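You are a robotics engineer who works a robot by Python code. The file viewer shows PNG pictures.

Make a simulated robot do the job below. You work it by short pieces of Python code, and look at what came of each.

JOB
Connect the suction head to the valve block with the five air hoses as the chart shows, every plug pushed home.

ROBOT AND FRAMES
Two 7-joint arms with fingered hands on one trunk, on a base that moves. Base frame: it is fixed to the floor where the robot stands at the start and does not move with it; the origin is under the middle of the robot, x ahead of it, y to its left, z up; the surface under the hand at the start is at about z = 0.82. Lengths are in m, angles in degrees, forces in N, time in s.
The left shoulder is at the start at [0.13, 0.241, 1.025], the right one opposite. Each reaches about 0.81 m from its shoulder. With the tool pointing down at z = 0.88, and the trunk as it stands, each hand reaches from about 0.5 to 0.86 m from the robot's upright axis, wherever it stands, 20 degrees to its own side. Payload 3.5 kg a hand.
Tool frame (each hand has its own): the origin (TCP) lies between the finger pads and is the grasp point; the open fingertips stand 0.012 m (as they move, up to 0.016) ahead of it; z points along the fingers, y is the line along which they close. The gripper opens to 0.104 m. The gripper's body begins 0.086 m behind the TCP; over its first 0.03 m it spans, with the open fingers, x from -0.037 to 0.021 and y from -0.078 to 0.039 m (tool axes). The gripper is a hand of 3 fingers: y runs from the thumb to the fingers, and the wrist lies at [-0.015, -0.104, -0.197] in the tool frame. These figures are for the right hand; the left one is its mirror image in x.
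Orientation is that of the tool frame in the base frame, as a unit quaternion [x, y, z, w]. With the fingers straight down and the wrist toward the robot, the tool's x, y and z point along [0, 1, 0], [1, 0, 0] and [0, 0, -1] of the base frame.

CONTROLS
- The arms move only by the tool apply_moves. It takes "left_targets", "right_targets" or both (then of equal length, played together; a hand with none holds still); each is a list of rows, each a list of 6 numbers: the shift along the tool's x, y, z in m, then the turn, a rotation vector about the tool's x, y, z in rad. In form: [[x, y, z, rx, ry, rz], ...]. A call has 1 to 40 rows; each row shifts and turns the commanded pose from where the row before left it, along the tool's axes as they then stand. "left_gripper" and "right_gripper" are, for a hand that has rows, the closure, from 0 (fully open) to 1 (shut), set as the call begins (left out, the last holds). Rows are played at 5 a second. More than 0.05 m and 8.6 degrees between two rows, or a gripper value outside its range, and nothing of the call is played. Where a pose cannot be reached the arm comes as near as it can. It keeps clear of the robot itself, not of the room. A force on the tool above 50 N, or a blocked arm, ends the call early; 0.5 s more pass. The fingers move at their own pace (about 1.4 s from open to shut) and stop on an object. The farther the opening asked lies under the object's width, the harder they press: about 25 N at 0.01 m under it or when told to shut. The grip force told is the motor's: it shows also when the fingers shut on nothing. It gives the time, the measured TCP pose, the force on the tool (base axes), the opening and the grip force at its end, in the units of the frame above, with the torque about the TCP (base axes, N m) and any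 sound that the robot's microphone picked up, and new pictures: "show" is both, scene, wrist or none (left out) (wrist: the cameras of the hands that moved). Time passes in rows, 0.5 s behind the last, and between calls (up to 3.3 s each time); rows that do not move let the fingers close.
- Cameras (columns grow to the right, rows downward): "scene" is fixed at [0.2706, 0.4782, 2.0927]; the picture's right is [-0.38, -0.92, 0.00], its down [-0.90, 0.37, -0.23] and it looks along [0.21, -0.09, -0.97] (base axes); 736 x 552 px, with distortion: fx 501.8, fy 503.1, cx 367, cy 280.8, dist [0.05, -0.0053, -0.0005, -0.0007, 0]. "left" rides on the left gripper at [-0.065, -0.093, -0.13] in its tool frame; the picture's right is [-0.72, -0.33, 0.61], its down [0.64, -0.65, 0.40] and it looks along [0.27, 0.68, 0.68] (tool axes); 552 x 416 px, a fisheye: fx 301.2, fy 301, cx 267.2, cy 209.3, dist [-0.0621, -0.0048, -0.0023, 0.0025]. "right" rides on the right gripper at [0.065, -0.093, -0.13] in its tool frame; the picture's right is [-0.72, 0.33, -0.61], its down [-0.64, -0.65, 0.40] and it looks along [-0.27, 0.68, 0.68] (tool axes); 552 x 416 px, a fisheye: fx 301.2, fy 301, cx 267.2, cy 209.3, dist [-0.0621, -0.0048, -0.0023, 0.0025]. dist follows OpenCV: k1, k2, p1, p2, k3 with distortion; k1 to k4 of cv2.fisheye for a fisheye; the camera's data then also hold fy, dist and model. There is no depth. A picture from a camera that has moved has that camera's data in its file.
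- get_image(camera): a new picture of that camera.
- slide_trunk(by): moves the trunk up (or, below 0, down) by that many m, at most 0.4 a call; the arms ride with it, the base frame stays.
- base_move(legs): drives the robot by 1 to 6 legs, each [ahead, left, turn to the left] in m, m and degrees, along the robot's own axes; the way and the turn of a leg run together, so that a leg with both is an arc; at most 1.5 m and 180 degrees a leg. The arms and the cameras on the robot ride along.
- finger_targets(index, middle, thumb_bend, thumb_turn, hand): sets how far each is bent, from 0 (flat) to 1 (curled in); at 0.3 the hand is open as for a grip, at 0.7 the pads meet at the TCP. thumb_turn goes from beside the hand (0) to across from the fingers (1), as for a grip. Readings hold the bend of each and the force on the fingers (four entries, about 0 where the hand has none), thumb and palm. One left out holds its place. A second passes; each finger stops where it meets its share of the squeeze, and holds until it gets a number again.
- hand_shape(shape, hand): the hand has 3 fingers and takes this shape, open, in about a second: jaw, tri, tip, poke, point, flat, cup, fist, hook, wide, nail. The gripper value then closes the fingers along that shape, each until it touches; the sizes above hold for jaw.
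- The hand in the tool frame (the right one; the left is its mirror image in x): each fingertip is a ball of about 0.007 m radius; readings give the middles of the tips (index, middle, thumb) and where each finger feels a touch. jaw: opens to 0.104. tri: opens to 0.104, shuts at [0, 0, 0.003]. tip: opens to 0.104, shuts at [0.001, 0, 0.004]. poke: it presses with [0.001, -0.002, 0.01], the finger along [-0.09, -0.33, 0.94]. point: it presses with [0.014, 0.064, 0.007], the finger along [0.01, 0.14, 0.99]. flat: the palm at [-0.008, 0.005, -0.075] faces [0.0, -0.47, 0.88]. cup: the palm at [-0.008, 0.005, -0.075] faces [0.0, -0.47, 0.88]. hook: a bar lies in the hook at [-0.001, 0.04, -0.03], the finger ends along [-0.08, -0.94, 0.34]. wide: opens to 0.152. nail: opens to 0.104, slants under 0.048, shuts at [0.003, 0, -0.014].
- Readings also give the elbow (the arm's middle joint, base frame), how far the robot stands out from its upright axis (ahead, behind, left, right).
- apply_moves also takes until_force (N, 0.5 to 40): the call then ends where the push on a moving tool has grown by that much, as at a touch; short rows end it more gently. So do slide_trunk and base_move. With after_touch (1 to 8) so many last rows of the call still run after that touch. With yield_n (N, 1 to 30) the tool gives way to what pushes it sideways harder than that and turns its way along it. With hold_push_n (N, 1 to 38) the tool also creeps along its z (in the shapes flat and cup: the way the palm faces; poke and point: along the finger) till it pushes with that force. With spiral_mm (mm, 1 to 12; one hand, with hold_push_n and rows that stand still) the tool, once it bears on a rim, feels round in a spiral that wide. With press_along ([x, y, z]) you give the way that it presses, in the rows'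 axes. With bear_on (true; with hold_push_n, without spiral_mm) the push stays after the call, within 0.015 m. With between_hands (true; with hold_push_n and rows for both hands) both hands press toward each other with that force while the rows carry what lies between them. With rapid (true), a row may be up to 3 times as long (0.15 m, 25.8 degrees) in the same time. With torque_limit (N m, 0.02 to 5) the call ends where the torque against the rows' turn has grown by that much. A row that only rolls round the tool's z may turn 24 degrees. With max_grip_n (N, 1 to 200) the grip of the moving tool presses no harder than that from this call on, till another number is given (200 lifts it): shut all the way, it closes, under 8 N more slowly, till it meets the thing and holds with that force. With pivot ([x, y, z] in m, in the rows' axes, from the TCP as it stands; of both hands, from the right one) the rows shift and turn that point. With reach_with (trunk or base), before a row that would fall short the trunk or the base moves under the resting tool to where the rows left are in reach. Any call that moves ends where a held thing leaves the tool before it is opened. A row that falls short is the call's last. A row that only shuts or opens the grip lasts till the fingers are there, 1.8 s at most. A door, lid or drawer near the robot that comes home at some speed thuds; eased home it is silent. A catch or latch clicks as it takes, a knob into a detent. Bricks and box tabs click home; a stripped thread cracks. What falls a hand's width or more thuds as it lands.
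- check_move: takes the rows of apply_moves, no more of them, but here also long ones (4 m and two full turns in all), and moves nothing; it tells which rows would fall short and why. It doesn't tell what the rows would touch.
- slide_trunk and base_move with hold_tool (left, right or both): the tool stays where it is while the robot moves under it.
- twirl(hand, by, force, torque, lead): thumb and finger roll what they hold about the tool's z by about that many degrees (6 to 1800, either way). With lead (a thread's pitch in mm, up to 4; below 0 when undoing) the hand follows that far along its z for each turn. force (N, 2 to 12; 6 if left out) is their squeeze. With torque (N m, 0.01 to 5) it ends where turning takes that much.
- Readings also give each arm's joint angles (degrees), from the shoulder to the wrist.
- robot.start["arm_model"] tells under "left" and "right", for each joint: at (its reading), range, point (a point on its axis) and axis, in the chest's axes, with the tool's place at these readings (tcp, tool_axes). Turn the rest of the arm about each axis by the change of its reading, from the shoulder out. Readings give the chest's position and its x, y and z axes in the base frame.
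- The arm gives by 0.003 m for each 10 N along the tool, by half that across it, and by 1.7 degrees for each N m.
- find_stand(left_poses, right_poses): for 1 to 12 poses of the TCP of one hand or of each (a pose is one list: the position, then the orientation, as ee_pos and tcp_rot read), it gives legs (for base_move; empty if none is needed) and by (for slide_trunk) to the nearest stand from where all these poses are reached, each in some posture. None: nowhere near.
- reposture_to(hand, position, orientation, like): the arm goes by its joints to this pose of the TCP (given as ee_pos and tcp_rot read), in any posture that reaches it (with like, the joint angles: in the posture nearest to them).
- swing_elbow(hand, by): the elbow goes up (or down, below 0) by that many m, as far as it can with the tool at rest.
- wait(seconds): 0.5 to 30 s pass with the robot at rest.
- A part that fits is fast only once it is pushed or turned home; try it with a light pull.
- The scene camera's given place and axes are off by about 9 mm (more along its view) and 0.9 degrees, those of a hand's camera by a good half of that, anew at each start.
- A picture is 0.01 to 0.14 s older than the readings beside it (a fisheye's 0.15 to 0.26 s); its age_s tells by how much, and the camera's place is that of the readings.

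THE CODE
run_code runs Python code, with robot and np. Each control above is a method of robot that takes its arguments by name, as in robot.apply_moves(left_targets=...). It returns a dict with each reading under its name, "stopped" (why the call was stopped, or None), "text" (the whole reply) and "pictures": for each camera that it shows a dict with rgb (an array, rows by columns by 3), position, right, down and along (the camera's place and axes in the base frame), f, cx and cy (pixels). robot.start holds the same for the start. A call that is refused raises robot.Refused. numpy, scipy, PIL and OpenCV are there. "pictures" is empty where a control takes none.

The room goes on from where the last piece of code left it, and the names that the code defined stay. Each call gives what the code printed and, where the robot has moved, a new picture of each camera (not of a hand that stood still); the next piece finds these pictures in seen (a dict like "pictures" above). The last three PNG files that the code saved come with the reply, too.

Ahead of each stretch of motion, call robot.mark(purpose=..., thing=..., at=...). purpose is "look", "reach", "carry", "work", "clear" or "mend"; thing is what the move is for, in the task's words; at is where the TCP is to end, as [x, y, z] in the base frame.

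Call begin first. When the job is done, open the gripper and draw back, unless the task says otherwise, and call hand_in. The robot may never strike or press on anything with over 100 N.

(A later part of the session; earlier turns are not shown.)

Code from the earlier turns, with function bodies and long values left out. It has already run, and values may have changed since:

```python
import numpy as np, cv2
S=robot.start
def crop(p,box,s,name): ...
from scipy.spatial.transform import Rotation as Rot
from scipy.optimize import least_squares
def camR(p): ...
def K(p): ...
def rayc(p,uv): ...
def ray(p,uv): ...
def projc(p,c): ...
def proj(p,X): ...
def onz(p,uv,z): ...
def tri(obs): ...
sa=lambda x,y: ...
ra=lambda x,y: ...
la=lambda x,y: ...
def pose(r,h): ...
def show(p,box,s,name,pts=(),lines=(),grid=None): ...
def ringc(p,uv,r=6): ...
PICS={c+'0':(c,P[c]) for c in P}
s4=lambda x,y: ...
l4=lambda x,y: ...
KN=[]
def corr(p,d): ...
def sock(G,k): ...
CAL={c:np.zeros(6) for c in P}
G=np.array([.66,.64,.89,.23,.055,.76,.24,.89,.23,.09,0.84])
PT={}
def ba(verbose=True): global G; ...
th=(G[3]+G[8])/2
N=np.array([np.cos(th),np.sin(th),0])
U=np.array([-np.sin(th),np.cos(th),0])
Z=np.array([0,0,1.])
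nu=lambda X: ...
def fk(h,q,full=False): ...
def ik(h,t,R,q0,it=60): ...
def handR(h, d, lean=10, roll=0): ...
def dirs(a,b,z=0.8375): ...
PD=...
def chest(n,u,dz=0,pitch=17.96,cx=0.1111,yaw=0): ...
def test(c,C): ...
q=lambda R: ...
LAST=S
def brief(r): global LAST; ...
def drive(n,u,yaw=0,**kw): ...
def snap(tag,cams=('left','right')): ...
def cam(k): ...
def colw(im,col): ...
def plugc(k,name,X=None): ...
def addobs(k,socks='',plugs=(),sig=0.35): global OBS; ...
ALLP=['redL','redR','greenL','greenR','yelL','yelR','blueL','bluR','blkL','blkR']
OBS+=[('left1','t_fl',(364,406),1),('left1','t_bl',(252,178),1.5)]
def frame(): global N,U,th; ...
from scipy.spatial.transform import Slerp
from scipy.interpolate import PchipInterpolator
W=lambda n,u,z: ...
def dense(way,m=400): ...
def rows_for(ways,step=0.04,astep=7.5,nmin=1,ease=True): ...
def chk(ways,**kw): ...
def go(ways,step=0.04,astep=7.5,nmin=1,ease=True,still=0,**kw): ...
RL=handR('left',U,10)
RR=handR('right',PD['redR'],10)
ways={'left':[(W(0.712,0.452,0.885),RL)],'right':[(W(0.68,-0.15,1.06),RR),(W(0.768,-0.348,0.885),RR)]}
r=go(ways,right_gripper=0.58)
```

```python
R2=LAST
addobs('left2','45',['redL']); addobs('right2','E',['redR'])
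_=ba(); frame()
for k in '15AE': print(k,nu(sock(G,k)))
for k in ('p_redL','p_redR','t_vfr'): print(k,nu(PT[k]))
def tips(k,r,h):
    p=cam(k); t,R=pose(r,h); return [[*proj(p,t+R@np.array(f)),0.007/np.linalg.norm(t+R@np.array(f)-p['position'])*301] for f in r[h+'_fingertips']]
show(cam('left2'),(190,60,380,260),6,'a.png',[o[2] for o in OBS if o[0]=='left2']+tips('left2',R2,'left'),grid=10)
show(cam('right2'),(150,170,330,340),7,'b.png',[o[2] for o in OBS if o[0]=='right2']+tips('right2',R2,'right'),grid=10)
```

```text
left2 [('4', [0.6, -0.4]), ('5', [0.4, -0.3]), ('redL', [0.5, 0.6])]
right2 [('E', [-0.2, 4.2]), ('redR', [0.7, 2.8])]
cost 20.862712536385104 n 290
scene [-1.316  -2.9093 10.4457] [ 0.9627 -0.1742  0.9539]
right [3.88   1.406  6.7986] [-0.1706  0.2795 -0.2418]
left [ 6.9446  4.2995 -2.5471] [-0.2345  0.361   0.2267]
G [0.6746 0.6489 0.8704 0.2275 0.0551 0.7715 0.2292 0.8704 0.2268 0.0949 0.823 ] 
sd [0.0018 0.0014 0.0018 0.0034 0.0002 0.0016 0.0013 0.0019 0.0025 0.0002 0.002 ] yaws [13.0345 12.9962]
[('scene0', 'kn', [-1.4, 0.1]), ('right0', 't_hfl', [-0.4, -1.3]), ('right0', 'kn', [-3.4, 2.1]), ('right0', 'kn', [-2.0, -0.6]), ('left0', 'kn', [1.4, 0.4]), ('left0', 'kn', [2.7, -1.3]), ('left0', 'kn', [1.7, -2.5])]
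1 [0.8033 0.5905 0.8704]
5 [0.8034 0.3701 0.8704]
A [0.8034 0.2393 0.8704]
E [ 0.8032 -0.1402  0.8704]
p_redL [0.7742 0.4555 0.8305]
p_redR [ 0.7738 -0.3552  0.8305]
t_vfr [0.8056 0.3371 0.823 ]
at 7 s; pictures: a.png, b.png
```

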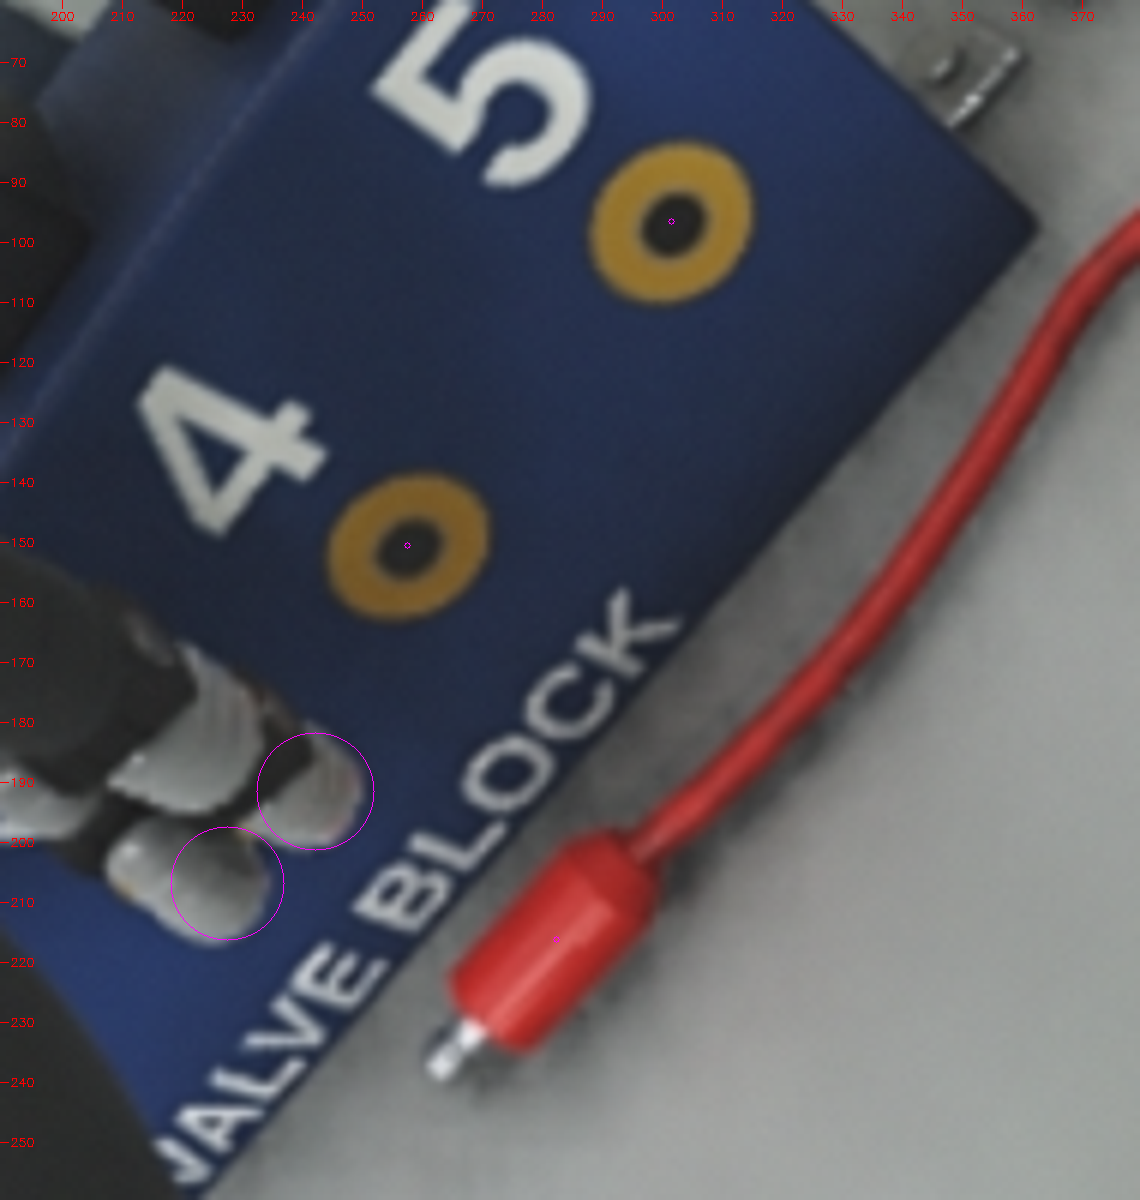

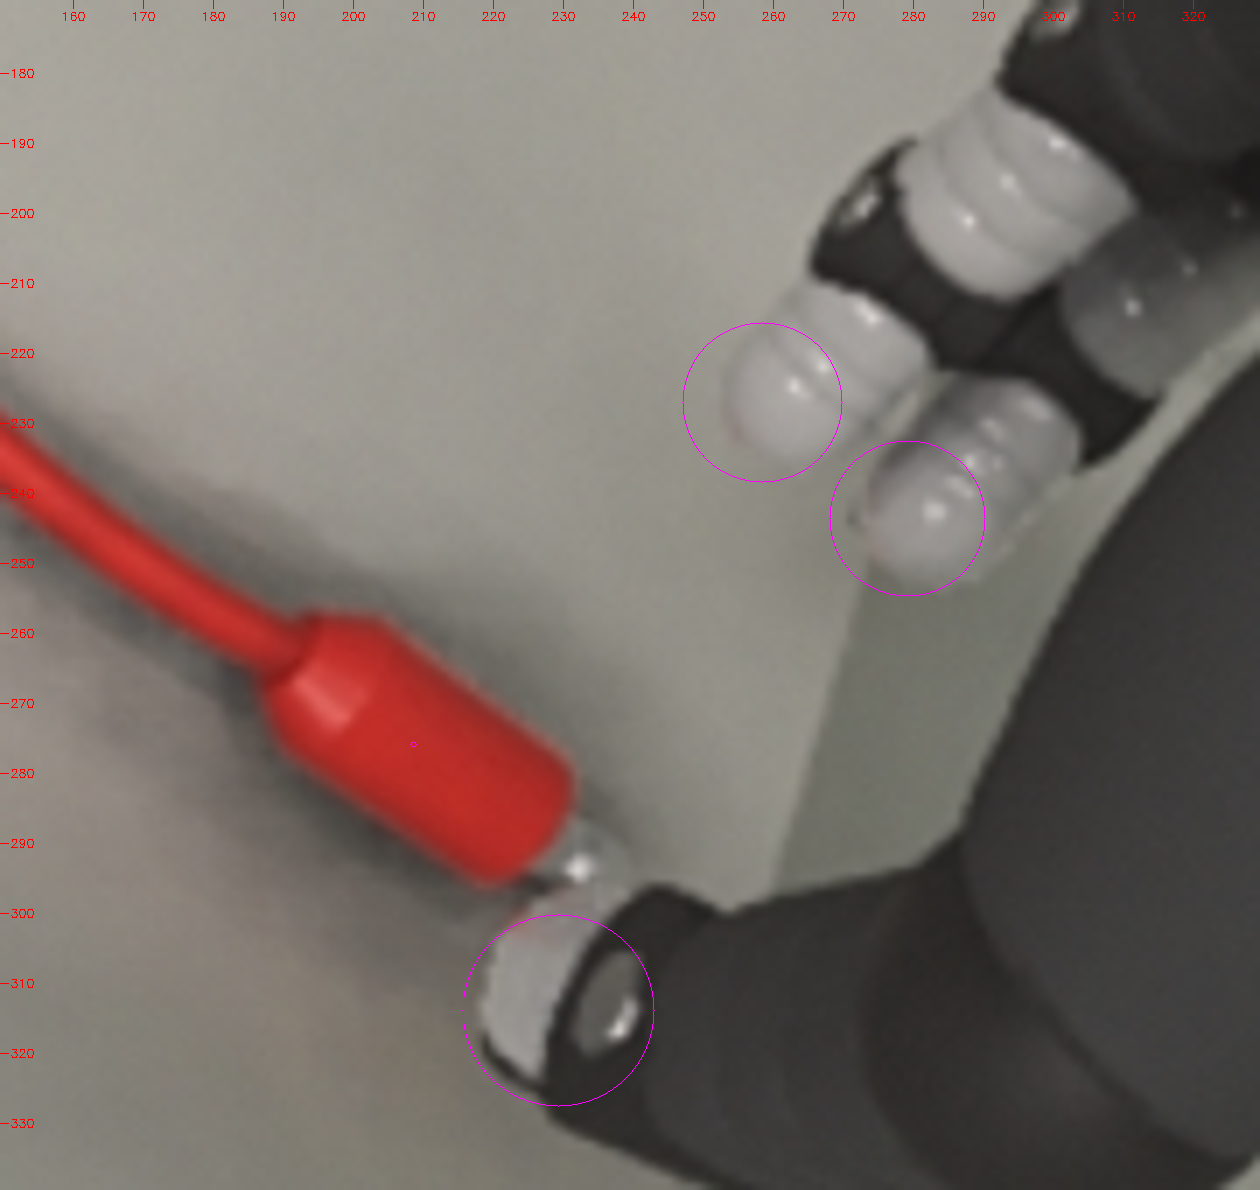

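```python
PS=dict(r=0.0075,Lc=0.025,Lt=0.032,r2=0.004)
def plugpts(F,d,ps=None):
    ps=ps or PS; a=np.cross(d,Z); a/=np.linalg.norm(a); b=np.cross(d,a); an=np.linspace(0,2*np.pi,32,endpoint=False); c=np.outer(np.cos(an),a)+np.outer(np.sin(an),b)
    return np.vstack([F+ps['r']*c,F-d*ps['Lc']+ps['r']*c,F-d*ps['Lt']+ps['r2']*c])
from scipy.spatial import ConvexHull
def hulld(uv,pts):
    e=ConvexHull(uv).equations; return (pts@e[:,:2].T+e[:,2]).max(1)
def outline(p,F,d,ps=None):
    uv=proj(p,plugpts(F,d,ps)); v=ConvexHull(uv).vertices; return uv[np.r_[v,v[0]]]
def contour(k,col,X):
    p=cam(k); uv=proj(p,X); rad=0.0075/np.linalg.norm(X-p['position'])*p['f']; r=int(rad*4+4); s=6
    x0,y0=int(uv[0])-r,int(uv[1])-r
    im=cv2.copyMakeBorder(p['rgb'],99,99,99,99,cv2.BORDER_REPLICATE)[y0+99:y0+2*r+100,x0+99:x0+2*r+100]
    w=colw(im,col).astype(np.float32)
    w=cv2.resize(w,None,fx=s,fy=s,interpolation=cv2.INTER_CUBIC); lo=np.percentile(w,50); hi=np.percentile(w,96)
    m=(w>lo+(0.45 if col[:3]!='blk' else 0.68)*(hi-lo)).astype(np.uint8)
    cs=cv2.findContours(m,cv2.RETR_EXTERNAL,cv2.CHAIN_APPROX_NONE)[0]; c=np.vstack([c[:,0] for c in cs if len(c)>20])[::3]
    return (c+.5)/s-.5+[x0,y0]
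def fitplug(k,col,F,d,shape=False,name=None):
    p=cam(k); c=contour(k,col,F-d*0.016); x=np.array([F[0],F[1],np.arctan2(d[1],d[0])]+([PS['r'],PS['Lc'],PS['Lt']] if shape else []))
    def un(x): 
        ps=dict(PS)
        if shape: ps.update(r=x[3],Lc=x[4],Lt=x[5])
        return np.array([x[0],x[1],G[10]+0.0075]),np.array([np.cos(x[2]),np.sin(x[2]),0]),ps
    for thr in (9,5,2.5,1.5):
        f=lambda x,c:hulld(proj(p,plugpts(*un(x))),c)
        cc=c[np.abs(f(x,c))<thr]; x=least_squares(f,x,args=(cc,),x_scale=np.array([.001,.001,.05,.001,.001,.001])[:len(x)],loss='soft_l1',f_scale=0.4).x
    F,d,ps=un(x); print(k,col,'front',nu(F),'yaw',np.degrees(np.arctan2(d@U,d@N)).round(1),'rms',f(x,cc).std().round(2),len(cc),ps if shape else '')
    if name:
        uv=proj(p,F-d*0.012).astype(int); show(p,(uv[0]-50,uv[1]-45,uv[0]+50,uv[1]+45),7,name,[proj(p,F+d*0.01),proj(p,F+d*0.015)],[outline(p,F,d,ps)])
    return F,d
for h,uvs in (('right',[(262.5,226),(283,243),(230.5,313)]),('left',[(240.5,191.5),(225,207),(299,350)])):
    t,R=pose(R2,h)
    for f,uv,s in zip(R2[h+'_fingertips'],uvs,(1.5,1.5,3)): KN.append((h+'2',t+R@np.array(f),np.array(uv,float),s))
_=ba(); frame()
FL,dL=fitplug('left2','red',PT['p_redL']+0.015*PD['redL'],PD['redL'],True,'a.png')
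FR,dR=fitplug('right2','red',PT['p_redR']+0.015*PD['redR'],PD['redR'],True,'b.png')
p=cam('left2'); f6=lambda x,y:((x+.5)/6+190-.5,(y+.5)/6+60-.5)
for uv in [(1040,228),(800,485),(600,720),(400,960),(205,1195)]: print('foot of face',nu(onz(p,f6(*uv),G[10])))
def onn(p,uv,n):
    d=ray(p,uv); return p['position']+d*(n-p['position']@N)/(d@N)
c5=sock(G,'5')
for uv in [(755,210),(588,230),(680,140),(660,305),(707,220),(640,232),(678,191),(668,259)]: print((nu(onn(p,f6(*uv),c5@N)-c5)*1000).round(1))
print('nose tip',(onz(p,f6(433,1074),FL[2])-FL)@dL)
```

```text
cost 23.212958005514153 n 302
scene [-0.8757 -3.457  12.5026] [ 0.9339 -0.1997  0.9951]
right [2.3377 2.0708 8.3269] [-0.1872  0.3078 -0.1947]
left [ 8.0822  4.2771 -0.9737] [-0.2486  0.3622  0.2764]
G [0.6752 0.6488 0.8686 0.2267 0.0551 0.7718 0.229  0.8683 0.2257 0.0949 0.8212] 
sd [0.0012 0.0008 0.0011 0.0032 0.0002 0.0011 0.0006 0.0012 0.002  0.0002 0.0014] yaws [12.9894 12.9341]
[('right0', 't_hfl', [-0.4, -1.3]), ('right0', 'kn', [-1.3, 0.9]), ('right0', 'kn', [0.2, -1.7]), ('right0', 'kn', [2.0, 0.9]), ('left0', 'kn', [0.9, -1.4]), ('left2', 'kn', [0.8, -1.7]), ('right2', 'kn', [-1.3, 0.3]), ('right2', 'kn', [1.9, 0.9])]
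left2 red front [0.774  0.4707 0.8287] yaw 90.6 rms 0.38 170 {'r': np.float64(0.007973667829361705), 'Lc': np.float64(0.022447384814399535), 'Lt': np.float64(0.03689741254583107), 'r2': 0.004}
right2 red front [ 0.7739 -0.3695  0.8287] yaw -89.9 rms 0.38 205 {'r': np.float64(0.007951567762568315), 'Lc': np.float64(0.024822235983837447), 'Lt': np.float64(0.03614006797161672), 'r2': 0.004}
foot of face [0.8028 0.3374 0.8212]
foot of face [0.8056 0.3897 0.8212]
foot of face [0.805  0.4361 0.8212]
foot of face [0.8037 0.487  0.8212]
foot of face [0.8022 0.5452 0.8212]
[ 0.  -7.8 -8.6]
[0.  7.5 8.8]
[ 0.  -8.8  7. ]
[ 0.   9.9 -6.8]
[ 0.  -2.8 -3.9]
[0.  3.7 2.7]
[ 0.  -3.5  2.3]
[ 0.   4.4 -3.2]
nose tip 0.014016899372419631
at 7 s; pictures: a.png, b.png
```

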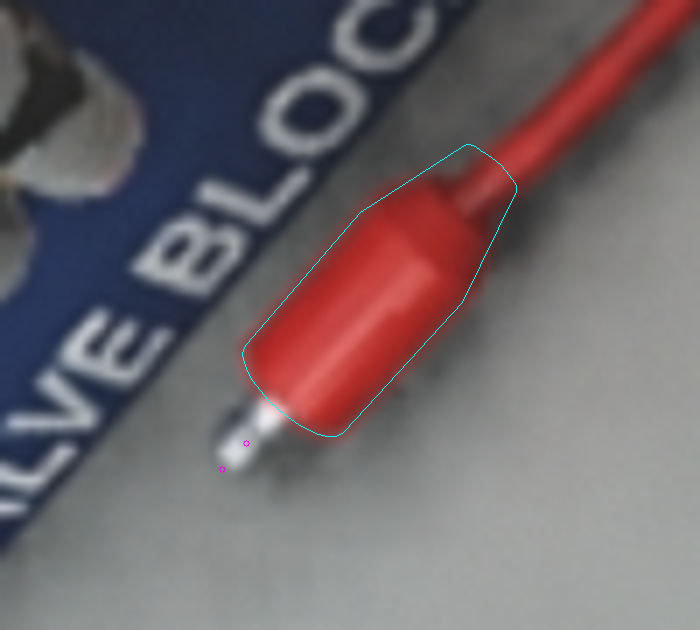

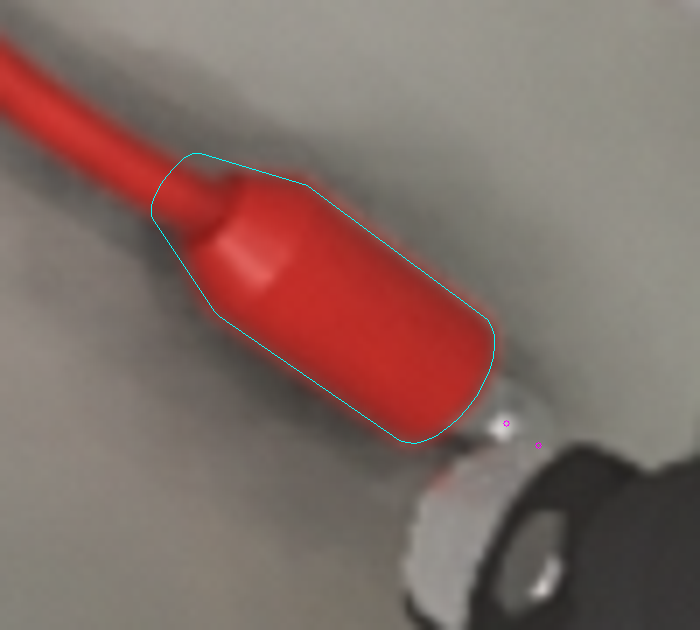

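```python
PS.update(r=0.008,Lc=0.024,Lt=0.030,r2=0.005)
BACK=0.0205
def low(h,R,r=None): return min((R@np.array(f))[2] for f in (r or LAST)[h+'_fingertips'])-0.007
RL=handR('left',U,10,3); RR=handR('right',dR,10)
zl=G[10]+0.0015-low('left',RL); zr=G[10]+0.0015-low('right',RR)
fn=np.mean([(RL@np.array(f))@N for f in LAST['left_fingertips'][:2]])
nl=FL@N+0.0133-fn; ul=FL@U-BACK
gR=FR-dR*BACK; gR[2]=zr
print(nl,ul,zl,nu(gR))
robot.mark(purpose='reach',thing='red hose plugs',at=W(nl,ul,zl).tolist())
r=go({'left':[(W(nl,ul,0.862),RL),(W(nl,ul,zl),RL)],'right':[(gR+0.025*Z,RR),(gR,RR)]},step=0.008,astep=3,until_force=4)
snap('3'); R3=r
print(r['left_finger forces'],r['right_finger forces'],r['left_fingertips'])
```

```text
0.7287634363307185 0.4502260383232197 0.8344572380679782 [ 0.7739 -0.349   0.8348]
t 9.8 stopped: None | base [0.0612, 0.274, 13.3] trunk [-0.125, 0.629]
  left nuz [0.7295 0.4522 0.8359] F [-0.6  0.9  0.4] w 0.1037 g 0.0 q [-47, 142, 58, 112, 59, -67, 81] elb [0.49 0.66 1.12]
  right nuz [ 0.7748 -0.351   0.8335] F [-0.2 -0.8  0.6] w 0.0435 g 0.1 q [108, 65, -89, 54, 88, -53, -14] elb [ 0.4  -0.25  1.02]
  > left joints allow a turn about the tool's z of: [100.0, -30.0]
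  > right joints allow a turn about the tool's z of: [100.0, -20.0]
  err left [0.8 2.  1.4] [ 0.35 -0.05 -0.09]
  err right [ 0.9 -2.  -1.3] [-0.04  0.06 -0.33]
[0.1, 0.7, 0.0, 0.0, 0.0, 0.0] [0.0, 0.0, 0.1, 0.0, 0.0, 0.0] [[-0.0055, 0.0588, 0.0027], [0.0108, 0.0587, 0.0039], [-0.0004, -0.0589, 0.0016]]
at 10 s; pictures: scene, right, left
```

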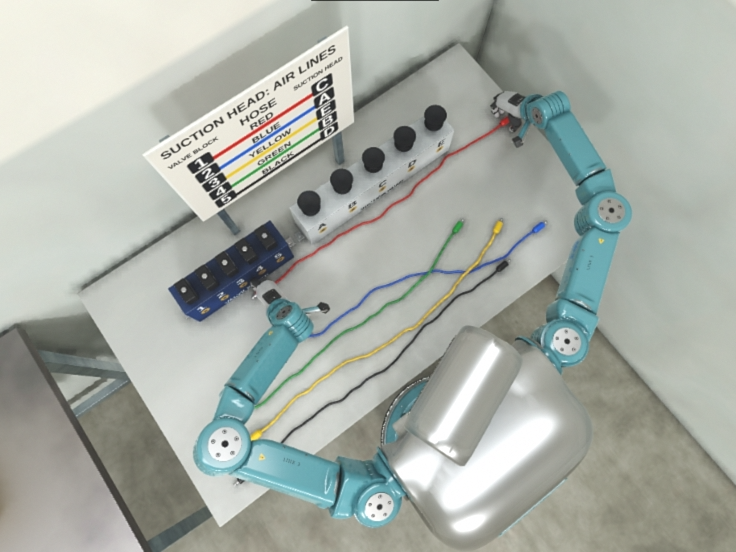

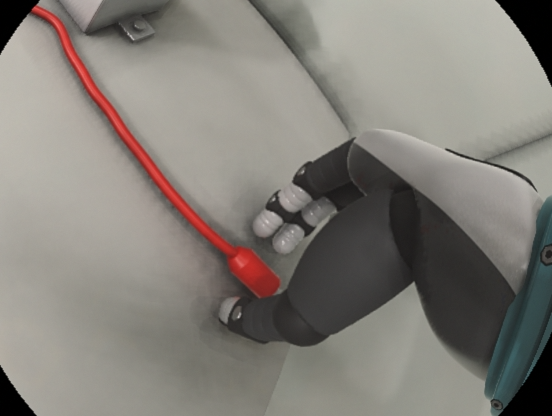

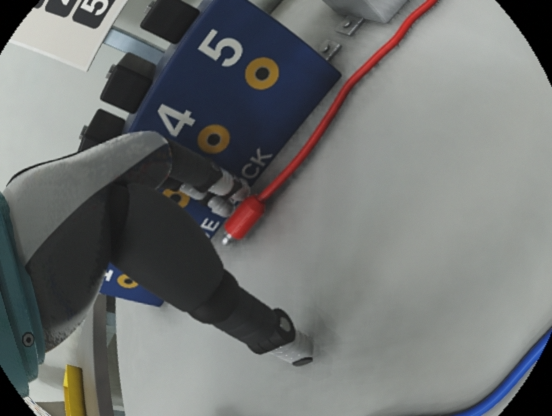

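```python
for h in('left','right'):
    for tag,r in(('0',S),('2',R2),('3',R3)):
        t,R=pose(r,h); p=PICS[h+tag][1]
        print(h,tag,'mount',((p['position']-t)@R*1000).round(1),np.degrees(Rot.from_matrix(R.T@camR(p)).as_rotvec()).round(2))
r=robot.get_image(camera='left'); print(r['pictures']['left']['position'],PICS['left3'][1]['position'],r.keys())
addobs('left3','45'); addobs('right3','',['redR'])
_=ba(); frame()
FL3,dL3=fitplug('left3','red',FL,dL,False,'a.png')
FR3,dR3=fitplug('right3','red',FR,dR,False,'b.png')
for h,F in(('left',FL3),('right',FR3)):
    t,R=pose(R3,h); print(h,'front in tool',(F-t)@R)
```

```text
left 0 mount [ -64.9  -93.2 -131.1] [ -38.84  -47.88 -134.31]
left 2 mount [ -64.   -93.1 -130.9] [ -38.85  -47.82 -134.34]
left 3 mount [ -66.6  -93.2 -130.4] [ -38.92  -47.92 -134.55]
right 0 mount [  66.1  -93.  -130. ] [-38.7   48.07 134.39]
right 2 mount [  64.9  -92.9 -129.4] [-39.09  48.03 134.31]
right 3 mount [  65.3  -95.3 -130.4] [-38.67  47.85 134.37]
[0.5325 0.4955 0.9471] [0.5325 0.4955 0.9471] dict_keys(['stopped', 'text', 'taken', 'pictures'])
left3 [('4', [4.7, -3.0]), ('5', [1.9, 0.2])]
right3 [('redR', [-3.2, 1.3])]
cost 46.25758257691514 n 320
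scene [ 0.0261 -3.9782 10.9772] [ 0.945  -0.2927  1.0686]
right [2.9861 1.9542 9.9148] [-0.1807  0.268  -0.1244]
left [ 7.9165  5.323  -0.5694] [-0.145   0.2737  0.2976]
G [0.6779 0.6502 0.8664 0.2263 0.0552 0.7736 0.2292 0.8671 0.2244 0.095  0.8188] 
sd [0.0012 0.0008 0.001  0.0032 0.0002 0.0011 0.0006 0.0012 0.002  0.0002 0.0014] yaws [12.9633 12.8548]
[('right0', 't_hfl', [-0.4, -1.2]), ('right0', 'kn', [-1.8, 0.9]), ('right0', 'kn', [-0.1, -1.6]), ('right0', 'kn', [0.7, 2.5]), ('left0', 'kn', [1.1, -2.2]), ('left0', 'kn', [0.4, -1.9]), ('left2', 'kn', [0.9, -1.6]), ('right2', 'kn', [-1.4, 0.2]), ('right2', 'kn', [1.5, 1.8]), ('left3', '4', [-1.5, 1.4])]
left3 red front [0.7756 0.4722 0.8263] yaw 90.6 rms 0.32 204 
right3 red front [ 0.7744 -0.3681  0.8263] yaw -90.5 rms 0.49 241 
left front in tool [0.0169 0.0459 0.0153]
right front in tool [-0.0163 -0.0007  0.0102]
at 10 s; pictures: a.png, b.png
```

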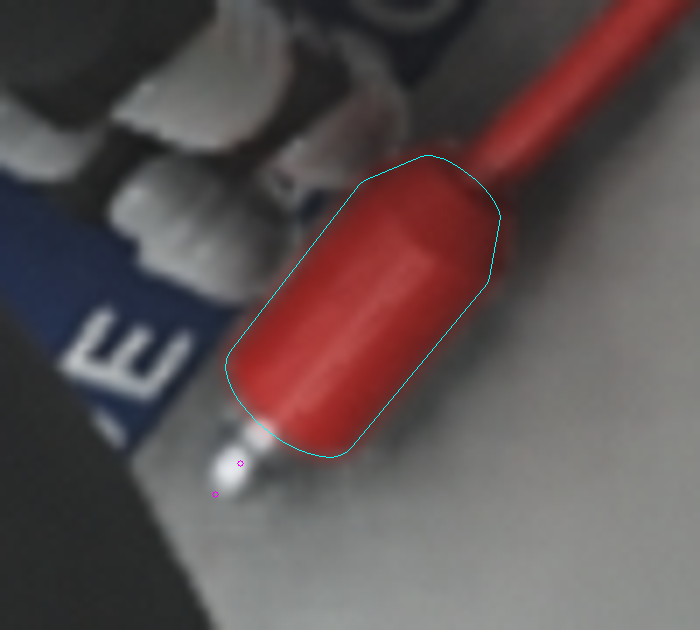

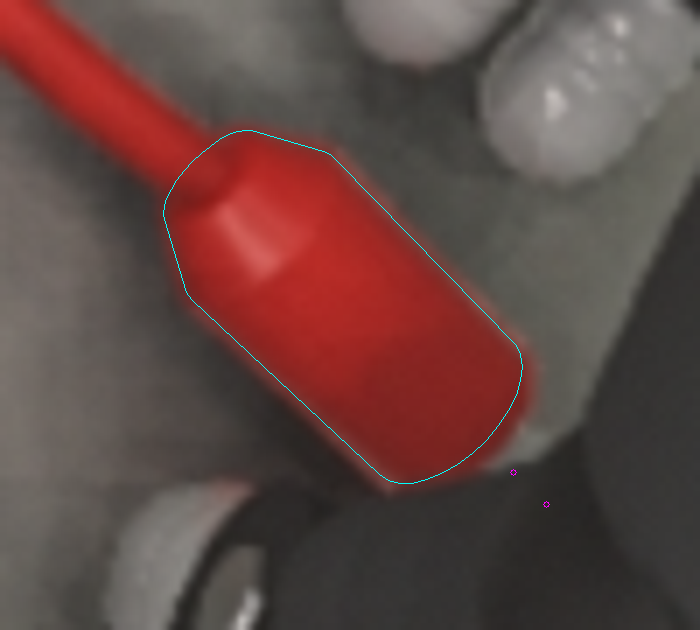

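```python
RING=0.0115
def ringfit(k,s,dbg=False):
    p=cam(k); X=sock(G,s); uv=proj(p,X); rad=RING/np.linalg.norm(X-p['position'])*p['f']; r=int(rad*1.6+5); sc_=6
    x0,y0=int(uv[0])-r,int(uv[1])-r
    im=cv2.copyMakeBorder(p['rgb'],99,99,99,99,cv2.BORDER_REPLICATE)[y0+99:y0+2*r+100,x0+99:x0+2*r+100].astype(np.float32)
    w=cv2.resize(np.minimum(im[...,0],im[...,1]*1.3)-im[...,2],None,fx=sc_,fy=sc_,interpolation=cv2.INTER_CUBIC)
    lo,hi=np.percentile(w,40),np.percentile(w,95); m=(w>(lo+hi)/2).astype(np.uint8)
    cs=cv2.findContours(m,cv2.RETR_EXTERNAL,cv2.CHAIN_APPROX_NONE)[0]; c=(np.vstack([c[:,0] for c in cs if len(c)>20])[::2]+.5)/sc_-.5+[x0,y0]
    an=np.linspace(0,2*np.pi,72,endpoint=False); circ=np.outer(np.cos(an),U)+np.outer(np.sin(an),Z)
    f=lambda x,c:hulld(proj(p,X+x[0]*U+x[1]*Z+x[2]*circ),c); x=np.array([0,0,RING])
    for thr in(6,3,1.5,1):
        cc=c[np.abs(f(x,c))<thr]; x=least_squares(lambda x:np.r_[f(x,cc),(x[2]-RING)/0.0003],x,x_scale=.001,loss='soft_l1',f_scale=.3).x
    if dbg: print(k,s,(x*1000).round(2),len(cc),f(x,cc).std().round(2))
    return proj(p,X+x[0]*U+x[1]*Z)
def addring(k,socks,sig=0.3):
    global OBS
    for s in socks: u2=ringfit(k,s,True); OBS=[o for o in OBS if (o[0],o[1])!=(k,s)]+[(k,s,u2,sig)]
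addring('left2','45'); addring('left3','45'); addring('right2','E'); addring('left1','12345AB'); addring('right1','12345AB'); addring('left0','345ABCDE'); addring('right0','45ABCDE')
OBS=[o for o in OBS if (o[0],o[1])!=('right3','p_redR')]
_=ba(); frame()
MNT={h:np.mean([(PICS[h+tag][1]['position']-pose(r,h)[0])@pose(r,h)[1] for tag,r in(('0',S),('2',R2),('3',R3))],0) for h in('left','right')}
for h,tg,Rt in(('left',W(nl,ul,zl),RL),('right',gR,RR)):
    t2,Rr2=pose(R2,h); m=np.array([-0.065 if h=='left' else 0.065,-0.093,-0.13])
    print(h,'cam step - commanded step',((PICS[h+'3'][1]['position']-PICS[h+'2'][1]['position'])-(tg+Rt@m-t2-Rr2@m))*1000)
FL3,dL3=fitplug('left3','red',FL,dL,True)
FR3,dR3=fitplug('right3','red',FR,dR,True)
FL3,dL3=fitplug('left2','red',FL,dL,True)
FR3,dR3=fitplug('right2','red',FR,dR,True)
```

```text
left2 4 [ 1.55 -0.07 11.28] 218 0.09
left2 5 [ 0.76 -0.11 11.25] 225 0.08
left3 4 [ 0.12 -0.19 11.03] 258 0.19
left3 5 [-0.15 -0.23 11.22] 281 0.1
right2 E [ 0.53  0.5  11.35] 174 0.19
left1 1 [-0.28 -0.47 12.12] 80 0.15
left1 2 [-0.59 -0.49 12.25] 78 0.12
left1 3 [-0.74 -0.33 12.43] 80 0.13
left1 4 [-0.81 -0.78 12.55] 78 0.14
left1 5 [-1.12 -0.59 12.55] 75 0.15
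left1 A [-0.67 -0.52 13.29] 70 0.16
left1 B [-0.27 -0.22 14.04] 68 0.26
right1 1 [ 0.68 -2.21 13.2 ] 76 0.23
right1 2 [ 0.34 -2.4  12.66] 76 0.22
right1 3 [ 0.42 -2.84 13.08] 82 0.24
right1 4 [ 0.23 -2.99 12.7 ] 80 0.19
right1 5 [-0.13 -3.12 12.58] 82 0.19
right1 A [-0.75 -2.52 12.99] 86 0.18
right1 B [-1.16 -2.32 12.99] 80 0.17
left0 3 [ 0.16  0.57 12.33] 77 0.13
left0 4 [ 0.13  0.45 12.36] 79 0.13
left0 5 [-0.15  0.65 12.22] 78 0.14
left0 A [-0.21  0.72 12.37] 81 0.1
left0 B [ 0.02  0.48 12.65] 80 0.1
left0 C [-0.06  0.7  12.36] 72 0.11
left0 D [ 0.17  0.44 12.89] 73 0.17
left0 E [ 0.12  0.42 13.24] 68 0.21
right0 4 [-0.1   1.78 11.77] 57 0.15
right0 5 [ 0.2   1.49 12.16] 62 0.14
right0 A [ 0.2   1.56 12.74] 72 0.1
right0 B [ 0.41  1.48 12.91] 79 0.09
right0 C [ 0.74  1.63 12.51] 79 0.09
right0 D [ 0.98  1.42 12.65] 83 0.09
right0 E [ 0.95  1.31 12.93] 83 0.09
cost 25.57311465543986 n 318
scene [-0.8499 -3.9996 12.1044] [ 0.9109 -0.2169  1.0158]
right [2.2668 2.1254 8.9204] [-0.1741  0.3113 -0.1731]
left [ 7.642   4.6656 -0.8559] [-0.2249  0.3621  0.2807]
G [0.6759 0.6493 0.8676 0.2258 0.0552 0.7718 0.2293 0.8682 0.2251 0.0948 0.8206] 
sd [0.0011 0.0008 0.0009 0.0029 0.0001 0.001  0.0006 0.0011 0.0018 0.0001 0.0014] yaws [12.9355 12.8984]
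[('right0', 't_hfl', [-0.4, -1.3]), ('right0', 'kn', [0.4, -1.7]), ('right0', 'kn', [2.0, 1.4]), ('left0', 'kn', [1.3, -1.8]), ('left0', 'kn', [0.7, -1.6]), ('left2', 'kn', [1.0, -1.6]), ('right2', 'kn', [-1.3, 0.3]), ('right2', 'kn', [1.8, 1.2])]
left cam step - commanded step [ 0.1288 -0.4875 -0.1745]
right cam step - commanded step [-0.579  -1.0299 -0.3249]
left3 red front [0.7736 0.4702 0.8281] yaw 90.8 rms 0.27 201 {'r': np.float64(0.007881854716889247), 'Lc': np.float64(0.02341610735548135), 'Lt': np.float64(0.029384327720445257), 'r2': 0.005}
right3 red front [ 0.7723 -0.3672  0.8281] yaw -90.2 rms 0.43 251 {'r': np.float64(0.00789823357945456), 'Lc': np.float64(0.02489210192531725), 'Lt': np.float64(0.030675486120759796), 'r2': 0.005}
left2 red front [0.7746 0.4724 0.8281] yaw 90.3 rms 0.36 166 {'r': np.float64(0.008005596799451646), 'Lc': np.float64(0.022800389974385677), 'Lt': np.float64(0.03387454389132699), 'r2': 0.005}
right2 red front [ 0.7747 -0.3693  0.8281] yaw -89.8 rms 0.35 206 {'r': np.float64(0.007965438426666138), 'Lc': np.float64(0.025567254825178912), 'Lt': np.float64(0.032162788428411845), 'r2': 0.005}
at 10 s; pictures: none, as the robot has not moved
```

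```python
MN={'left':np.array([-0.0652,-0.093,-0.1304]),'right':np.array([0.0652,-0.093,-0.1304])}
RM={h:Rot.from_matrix([pose(r,h)[1].T@camR(PICS[h+tag][1]) for tag,r in(('0',S),('2',R2),('3',R3))]).mean().as_matrix() for h in MN}
def campose(p,h):
    R=Rot.from_matrix(camR(p)@RM[h].T).as_matrix(); return p['position']-R@MN[h],R
def blend(a,b,g): return a[0]+g*(b[0]-a[0]),Rot.from_rotvec(g*Rot.from_matrix(b[1]@a[1].T).as_rotvec()).as_matrix()@a[1]
def meas(r,h):
    p=robot.get_image(camera=h)['pictures'][h]; return blend(pose(r,h),campose(p,h),0.5)
EST={h:meas(LAST,h) for h in MN}
EST['left']=blend(EST['left'],(W(nl,ul,zl),RL),0.3); EST['right']=blend(EST['right'],(gR,RR),0.3)
def rows_for(ways,step=0.04,astep=7.5,nmin=1,ease=True):
    D={};n=nmin
    for h,w in ways.items():
        T,Rs=dense([EST[h]]+list(w))
        c=np.r_[0,np.cumsum(np.maximum(np.linalg.norm(np.diff(T,axis=0),axis=1)/step,np.degrees((Rs[:-1].inv()*Rs[1:]).magnitude())/astep)+1e-9)]
        D[h]=(T,Rs,c); n=max(n,int(np.ceil(c[-1]))+(2 if ease and c[-1]>2 else 0))
    v=np.ones(n)
    if ease and n>4: v[[0,-1]]=0.35; v[[1,-2]]=0.75
    f=np.r_[0,np.cumsum(v)]/v.sum(); out={}
    for h,(T,Rs,c) in D.items():
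        x=np.clip(f*c[-1],0,c[-1]); t=np.array([np.interp(x,c,T[:,i]) for i in range(3)]).T; R=Slerp(c,Rs)(x)
        out[h+'_targets']=[[*map(float,R[i].inv().apply(t[i+1]-t[i])),*map(float,(R[i].inv()*R[i+1]).as_rotvec())] for i in range(n)]
    return out
def upd(r,tg,gain=0.4):
    for h in tg:
        m=meas(r,h)
        if tg[h] is None or r['stopped']: EST[h]=m; print('  est',h,nu(m[0])); continue
        e=m[0]-tg[h][0]; print('  err',h,(nu(e)*1000).round(1),nu(np.degrees(Rot.from_matrix(m[1]@tg[h][1].T).as_rotvec())).round(2),'ff',r[h+'_finger forces'])
        EST[h]=blend(tg[h],m,gain if np.linalg.norm(e)<0.004 else 1)
def go(ways,step=0.04,astep=7.5,nmin=1,ease=True,still=0,gain=0.4,**kw):
    rw=rows_for(ways,step,astep,nmin,ease)
    for k in rw: rw[k]+=[[0.]*6]*still
    r=brief(robot.apply_moves(**rw,**kw)); upd(r,{h:w[-1] for h,w in ways.items()},gain); return r
for h in EST: print(h,nu(EST[h][0]))
RL=handR('left',U,10); RR=handR('right',-U,10); ZG=0.8330
tl=W(0.729,0.4705-BACK,ZG+0.0005); tr=W(0.7733,-0.368+BACK,ZG)
robot.mark(purpose='reach',thing='red hose plugs',at=tl.tolist())
r=go({'left':[(tl,RL)],'right':[(tr,RR)]},nmin=3,still=2,left_gripper=0.74)
snap('4'); R4=r; print(r['left_fingertips'])
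```

```text
left [0.7289 0.4516 0.8354]
right [ 0.7739 -0.3497  0.8338]
t 11.3 stopped: None | base [0.0612, 0.274, 13.3] trunk [-0.125, 0.629]
  left nuz [0.729  0.4506 0.8341] F [ 0.3 -0.2  0.5] w 0.0294 g 6.4 q [-47, 143, 58, 110, 64, -66, 77] elb [0.49 0.65 1.12]
  right nuz [ 0.7741 -0.3484  0.8348] F [ 0.2 -0.1  0.1] w 0.0435 g 0.0 q [108, 66, -89, 55, 88, -53, -13] elb [ 0.4  -0.25  1.03]
  > left joints allow a turn about the tool's z of: [100.0, -20.0]
  > right joints allow a turn about the tool's z of: [100.0, -20.0]
  err left [-0.5 -0.1  0.8] [0.25 0.05 0.02] ff [0.3, 0.0, 0.0, 0.1, 0.0, 0.0]
  err right [ 0.8 -1.   0.9] [-0.08  0.07 -0.16] ff [0.0, 0.0, 0.1, 0.0, 0.0, 0.0]
[[-0.0057, 0.0219, 0.0044], [0.0111, 0.0211, 0.004], [-0.0006, -0.0244, 0.0032]]
at 12 s; pictures: scene, left
```

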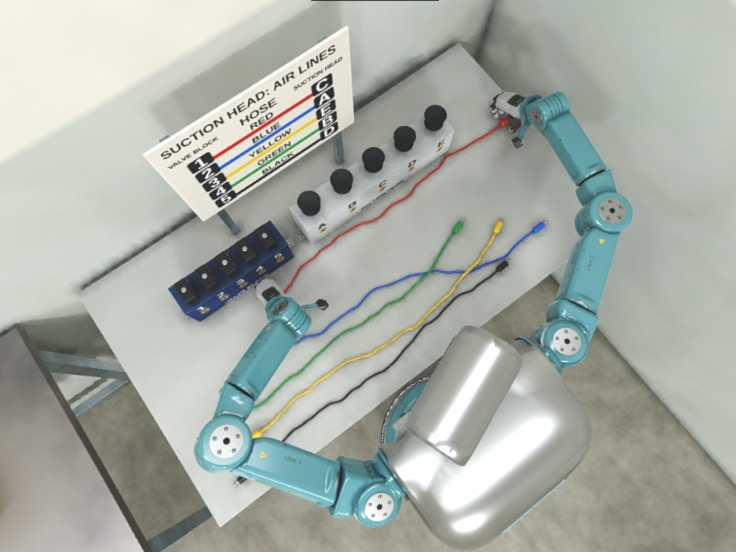

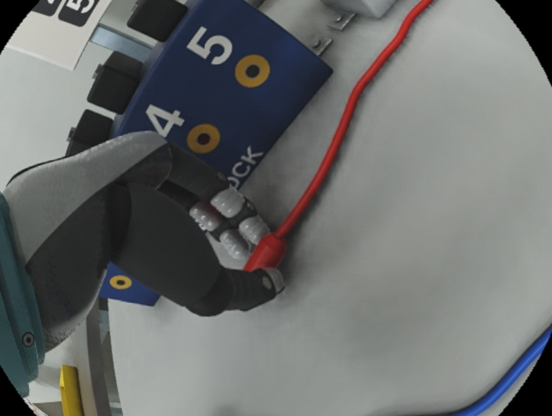

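```python
def toolcam(k):
    h,p=PICS[k]; q=dict(p); q['position']=MN[h]; q['right'],q['down'],q['along']=RM[h].T; return corr(q,CAL[h])
t,R=EST['left']
F4,d4=fitplug('left4','red',W(0.735,0.469,0.8285),U)
p=cam('left4')
show(p,(200,190,320,310),9,'a.png',tips('left4',R4,'left'),[outline(p,F4,d4)],grid=10)
F5,d5=fitplug('right4','red',FR3,dR3)
p=cam('right4')
show(p,(200,200,320,320),9,'b.png',tips('right4',R4,'right'),[outline(p,F5,d5)],grid=10)
for h,F,d in(('left',F4,d4),('right',F5,d5)):
    t,R=campose(PICS[h+'4'][1],h); print(h,'back',(F-t)@d,'tool',(F-t)@R,'tcp',nu(t))
```

```text
left4 red front [0.7286 0.4643 0.8281] yaw 104.2 rms 0.48 157 
right4 red front [ 0.7759 -0.3676  0.8281] yaw -89.9 rms 0.47 216 
left back 0.0145458145264277 tool [0.0137 0.0005 0.009 ] tcp [0.7281 0.4492 0.8345]
right back 0.018891004976724093 tool [-0.0177  0.0018  0.0081] tcp [ 0.7741 -0.3487  0.8329]
at 12 s; pictures: a.png, b.png
```

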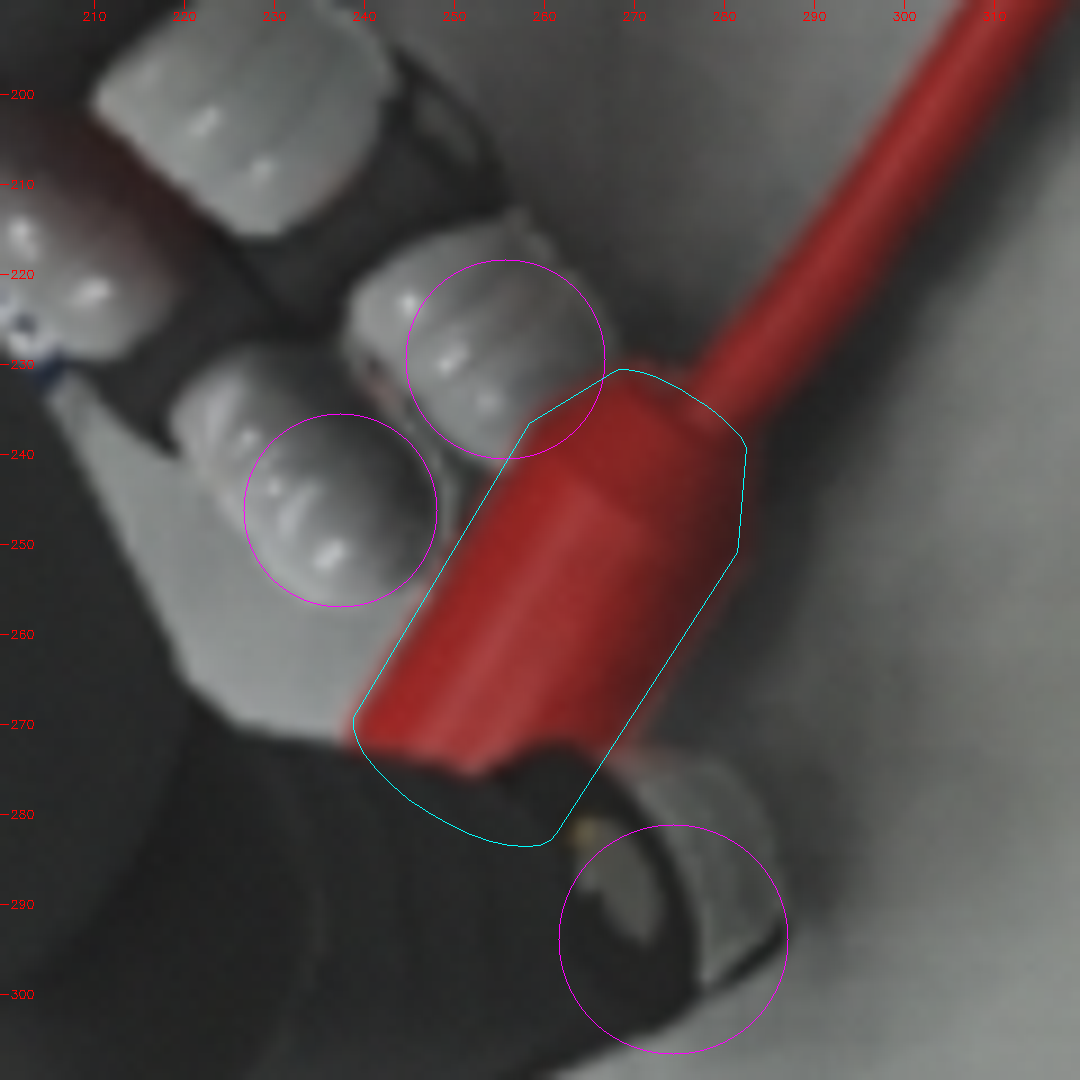

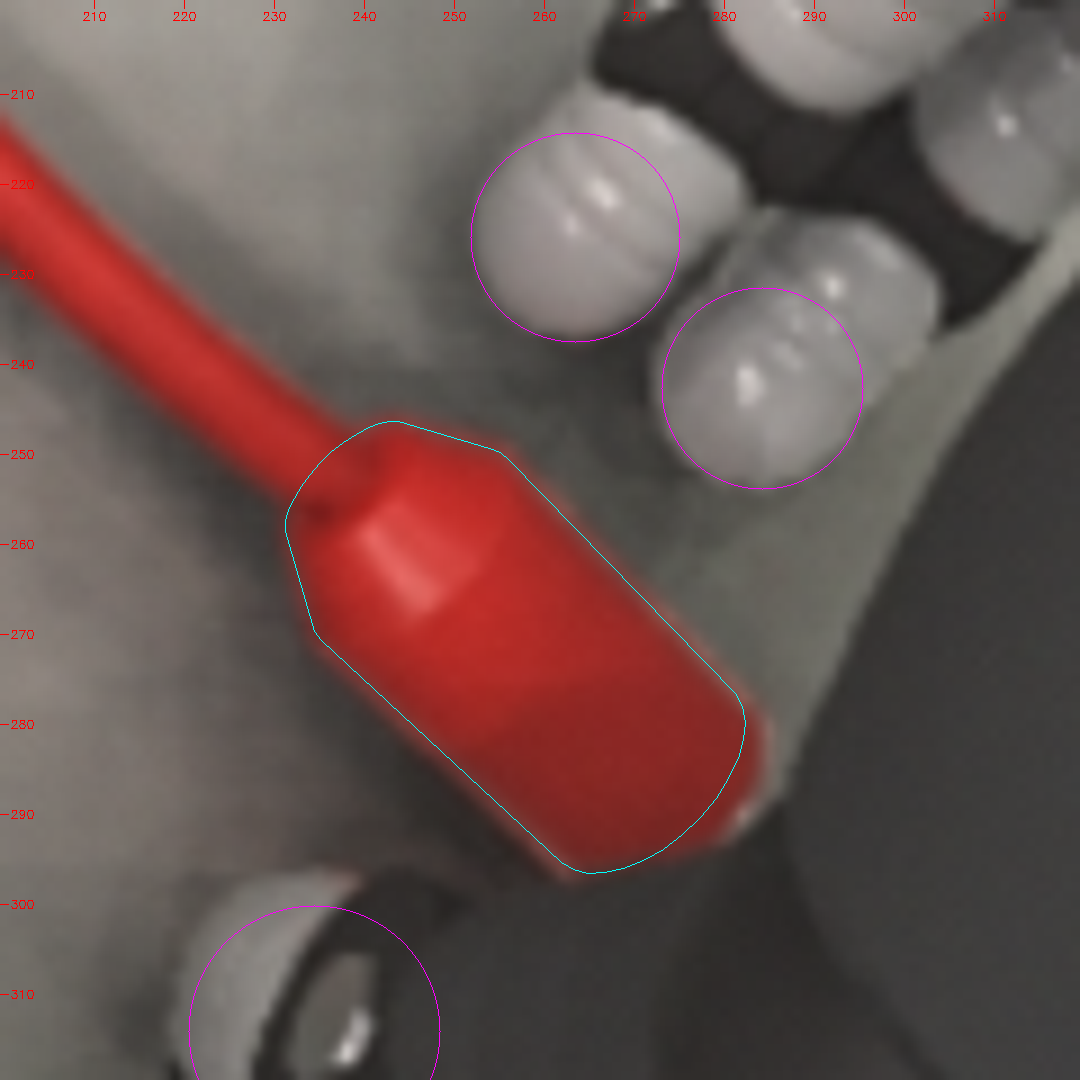

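```python
PS.update(Lc=0.0245,Lt=0.0308)
def yawd(a): a=np.radians(a); return np.cos(a)*N+np.sin(a)*U
RL=handR('left',yawd(101),10); tl=F4-d4*BACK; tl[2]=0.8327
tr=W(0.7752,-0.3472,0.8328)
robot.mark(purpose='reach',thing='red hose plugs',at=tl.tolist())
r=go({'left':[(tl,RL)],'right':[(tr,RR)]},nmin=2)
r=brief(robot.apply_moves(left_targets=[[0.]*6],right_targets=[[0.]*6],left_gripper=1,right_gripper=1))
print(r['left_fingertips'],r['right_fingertips'],r['left_finger forces'],r['right_finger forces'])
snap('5'); R5=r
for h,nm in(('left','a.png'),('right','b.png')): show(cam(h+'5'),(205,200,325,320),9,nm,tips(h+'5',r,h),grid=10)
```

```text
t 12.8 stopped: None | base [0.0612, 0.274, 13.3] trunk [-0.125, 0.629]
  left nuz [0.7343 0.445  0.8348] F [-0.8 -0.   2.5] w 0.0259 g 0.1 q [-51, 147, 64, 106, 64, -76, 85] elb [0.5  0.64 1.11]
  right nuz [ 0.776  -0.3487  0.8343] F [-0.6 -0.2  0.8] w 0.0431 g 0.2 q [108, 66, -89, 55, 88, -53, -14] elb [ 0.4  -0.25  1.03]
  > left joints allow a turn about the tool's z of: [100.0, -10.0]
  > right joints allow a turn about the tool's z of: [100.0, -20.0]
  err left [0.2 0.7 1.9] [-0.02 -0.13 -0.13] ff [2.1, 0.0, 0.0, 0.1, 0.1, 0.0]
  err right [-0.2 -0.9  1.4] [ 0.04 -0.08  0.3 ] ff [0.9, 0.0, 0.0, 0.0, 0.1, 0.1]
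t 15.0 stopped: None | base [0.0612, 0.274, 13.3] trunk [-0.125, 0.629]
  left nuz [0.7344 0.4451 0.8345] F [ 0.1 -0.2  1.2] w 0.012 g 17.4 q [-51, 147, 63, 106, 64, -76, 85] elb [0.5  0.64 1.11]
  right nuz [ 0.7763 -0.3465  0.8339] F [0.5 0.4 0.8] w 0.0113 g 17.6 q [108, 66, -89, 55, 88, -53, -14] elb [ 0.4  -0.25  1.03]
  > left joints allow a turn about the tool's z of: [100.0, -10.0]
  > right joints allow a turn about the tool's z of: [100.0, -20.0]
[[-0.0058, 0.0126, 0.004], [0.011, 0.0122, 0.003], [-0.001, -0.0117, 0.003]] [[0.0063, 0.0108, 0.0039], [-0.011, 0.0098, 0.0031], [0.0016, -0.0135, 0.0013]] [11.0, 5.6, 0.0, 0.0, 16.1, 0.0] [10.4, 5.7, 0.0, 0.1, 16.8, 0.0]
at 15 s; pictures: scene, right, left, a.png, b.png
```

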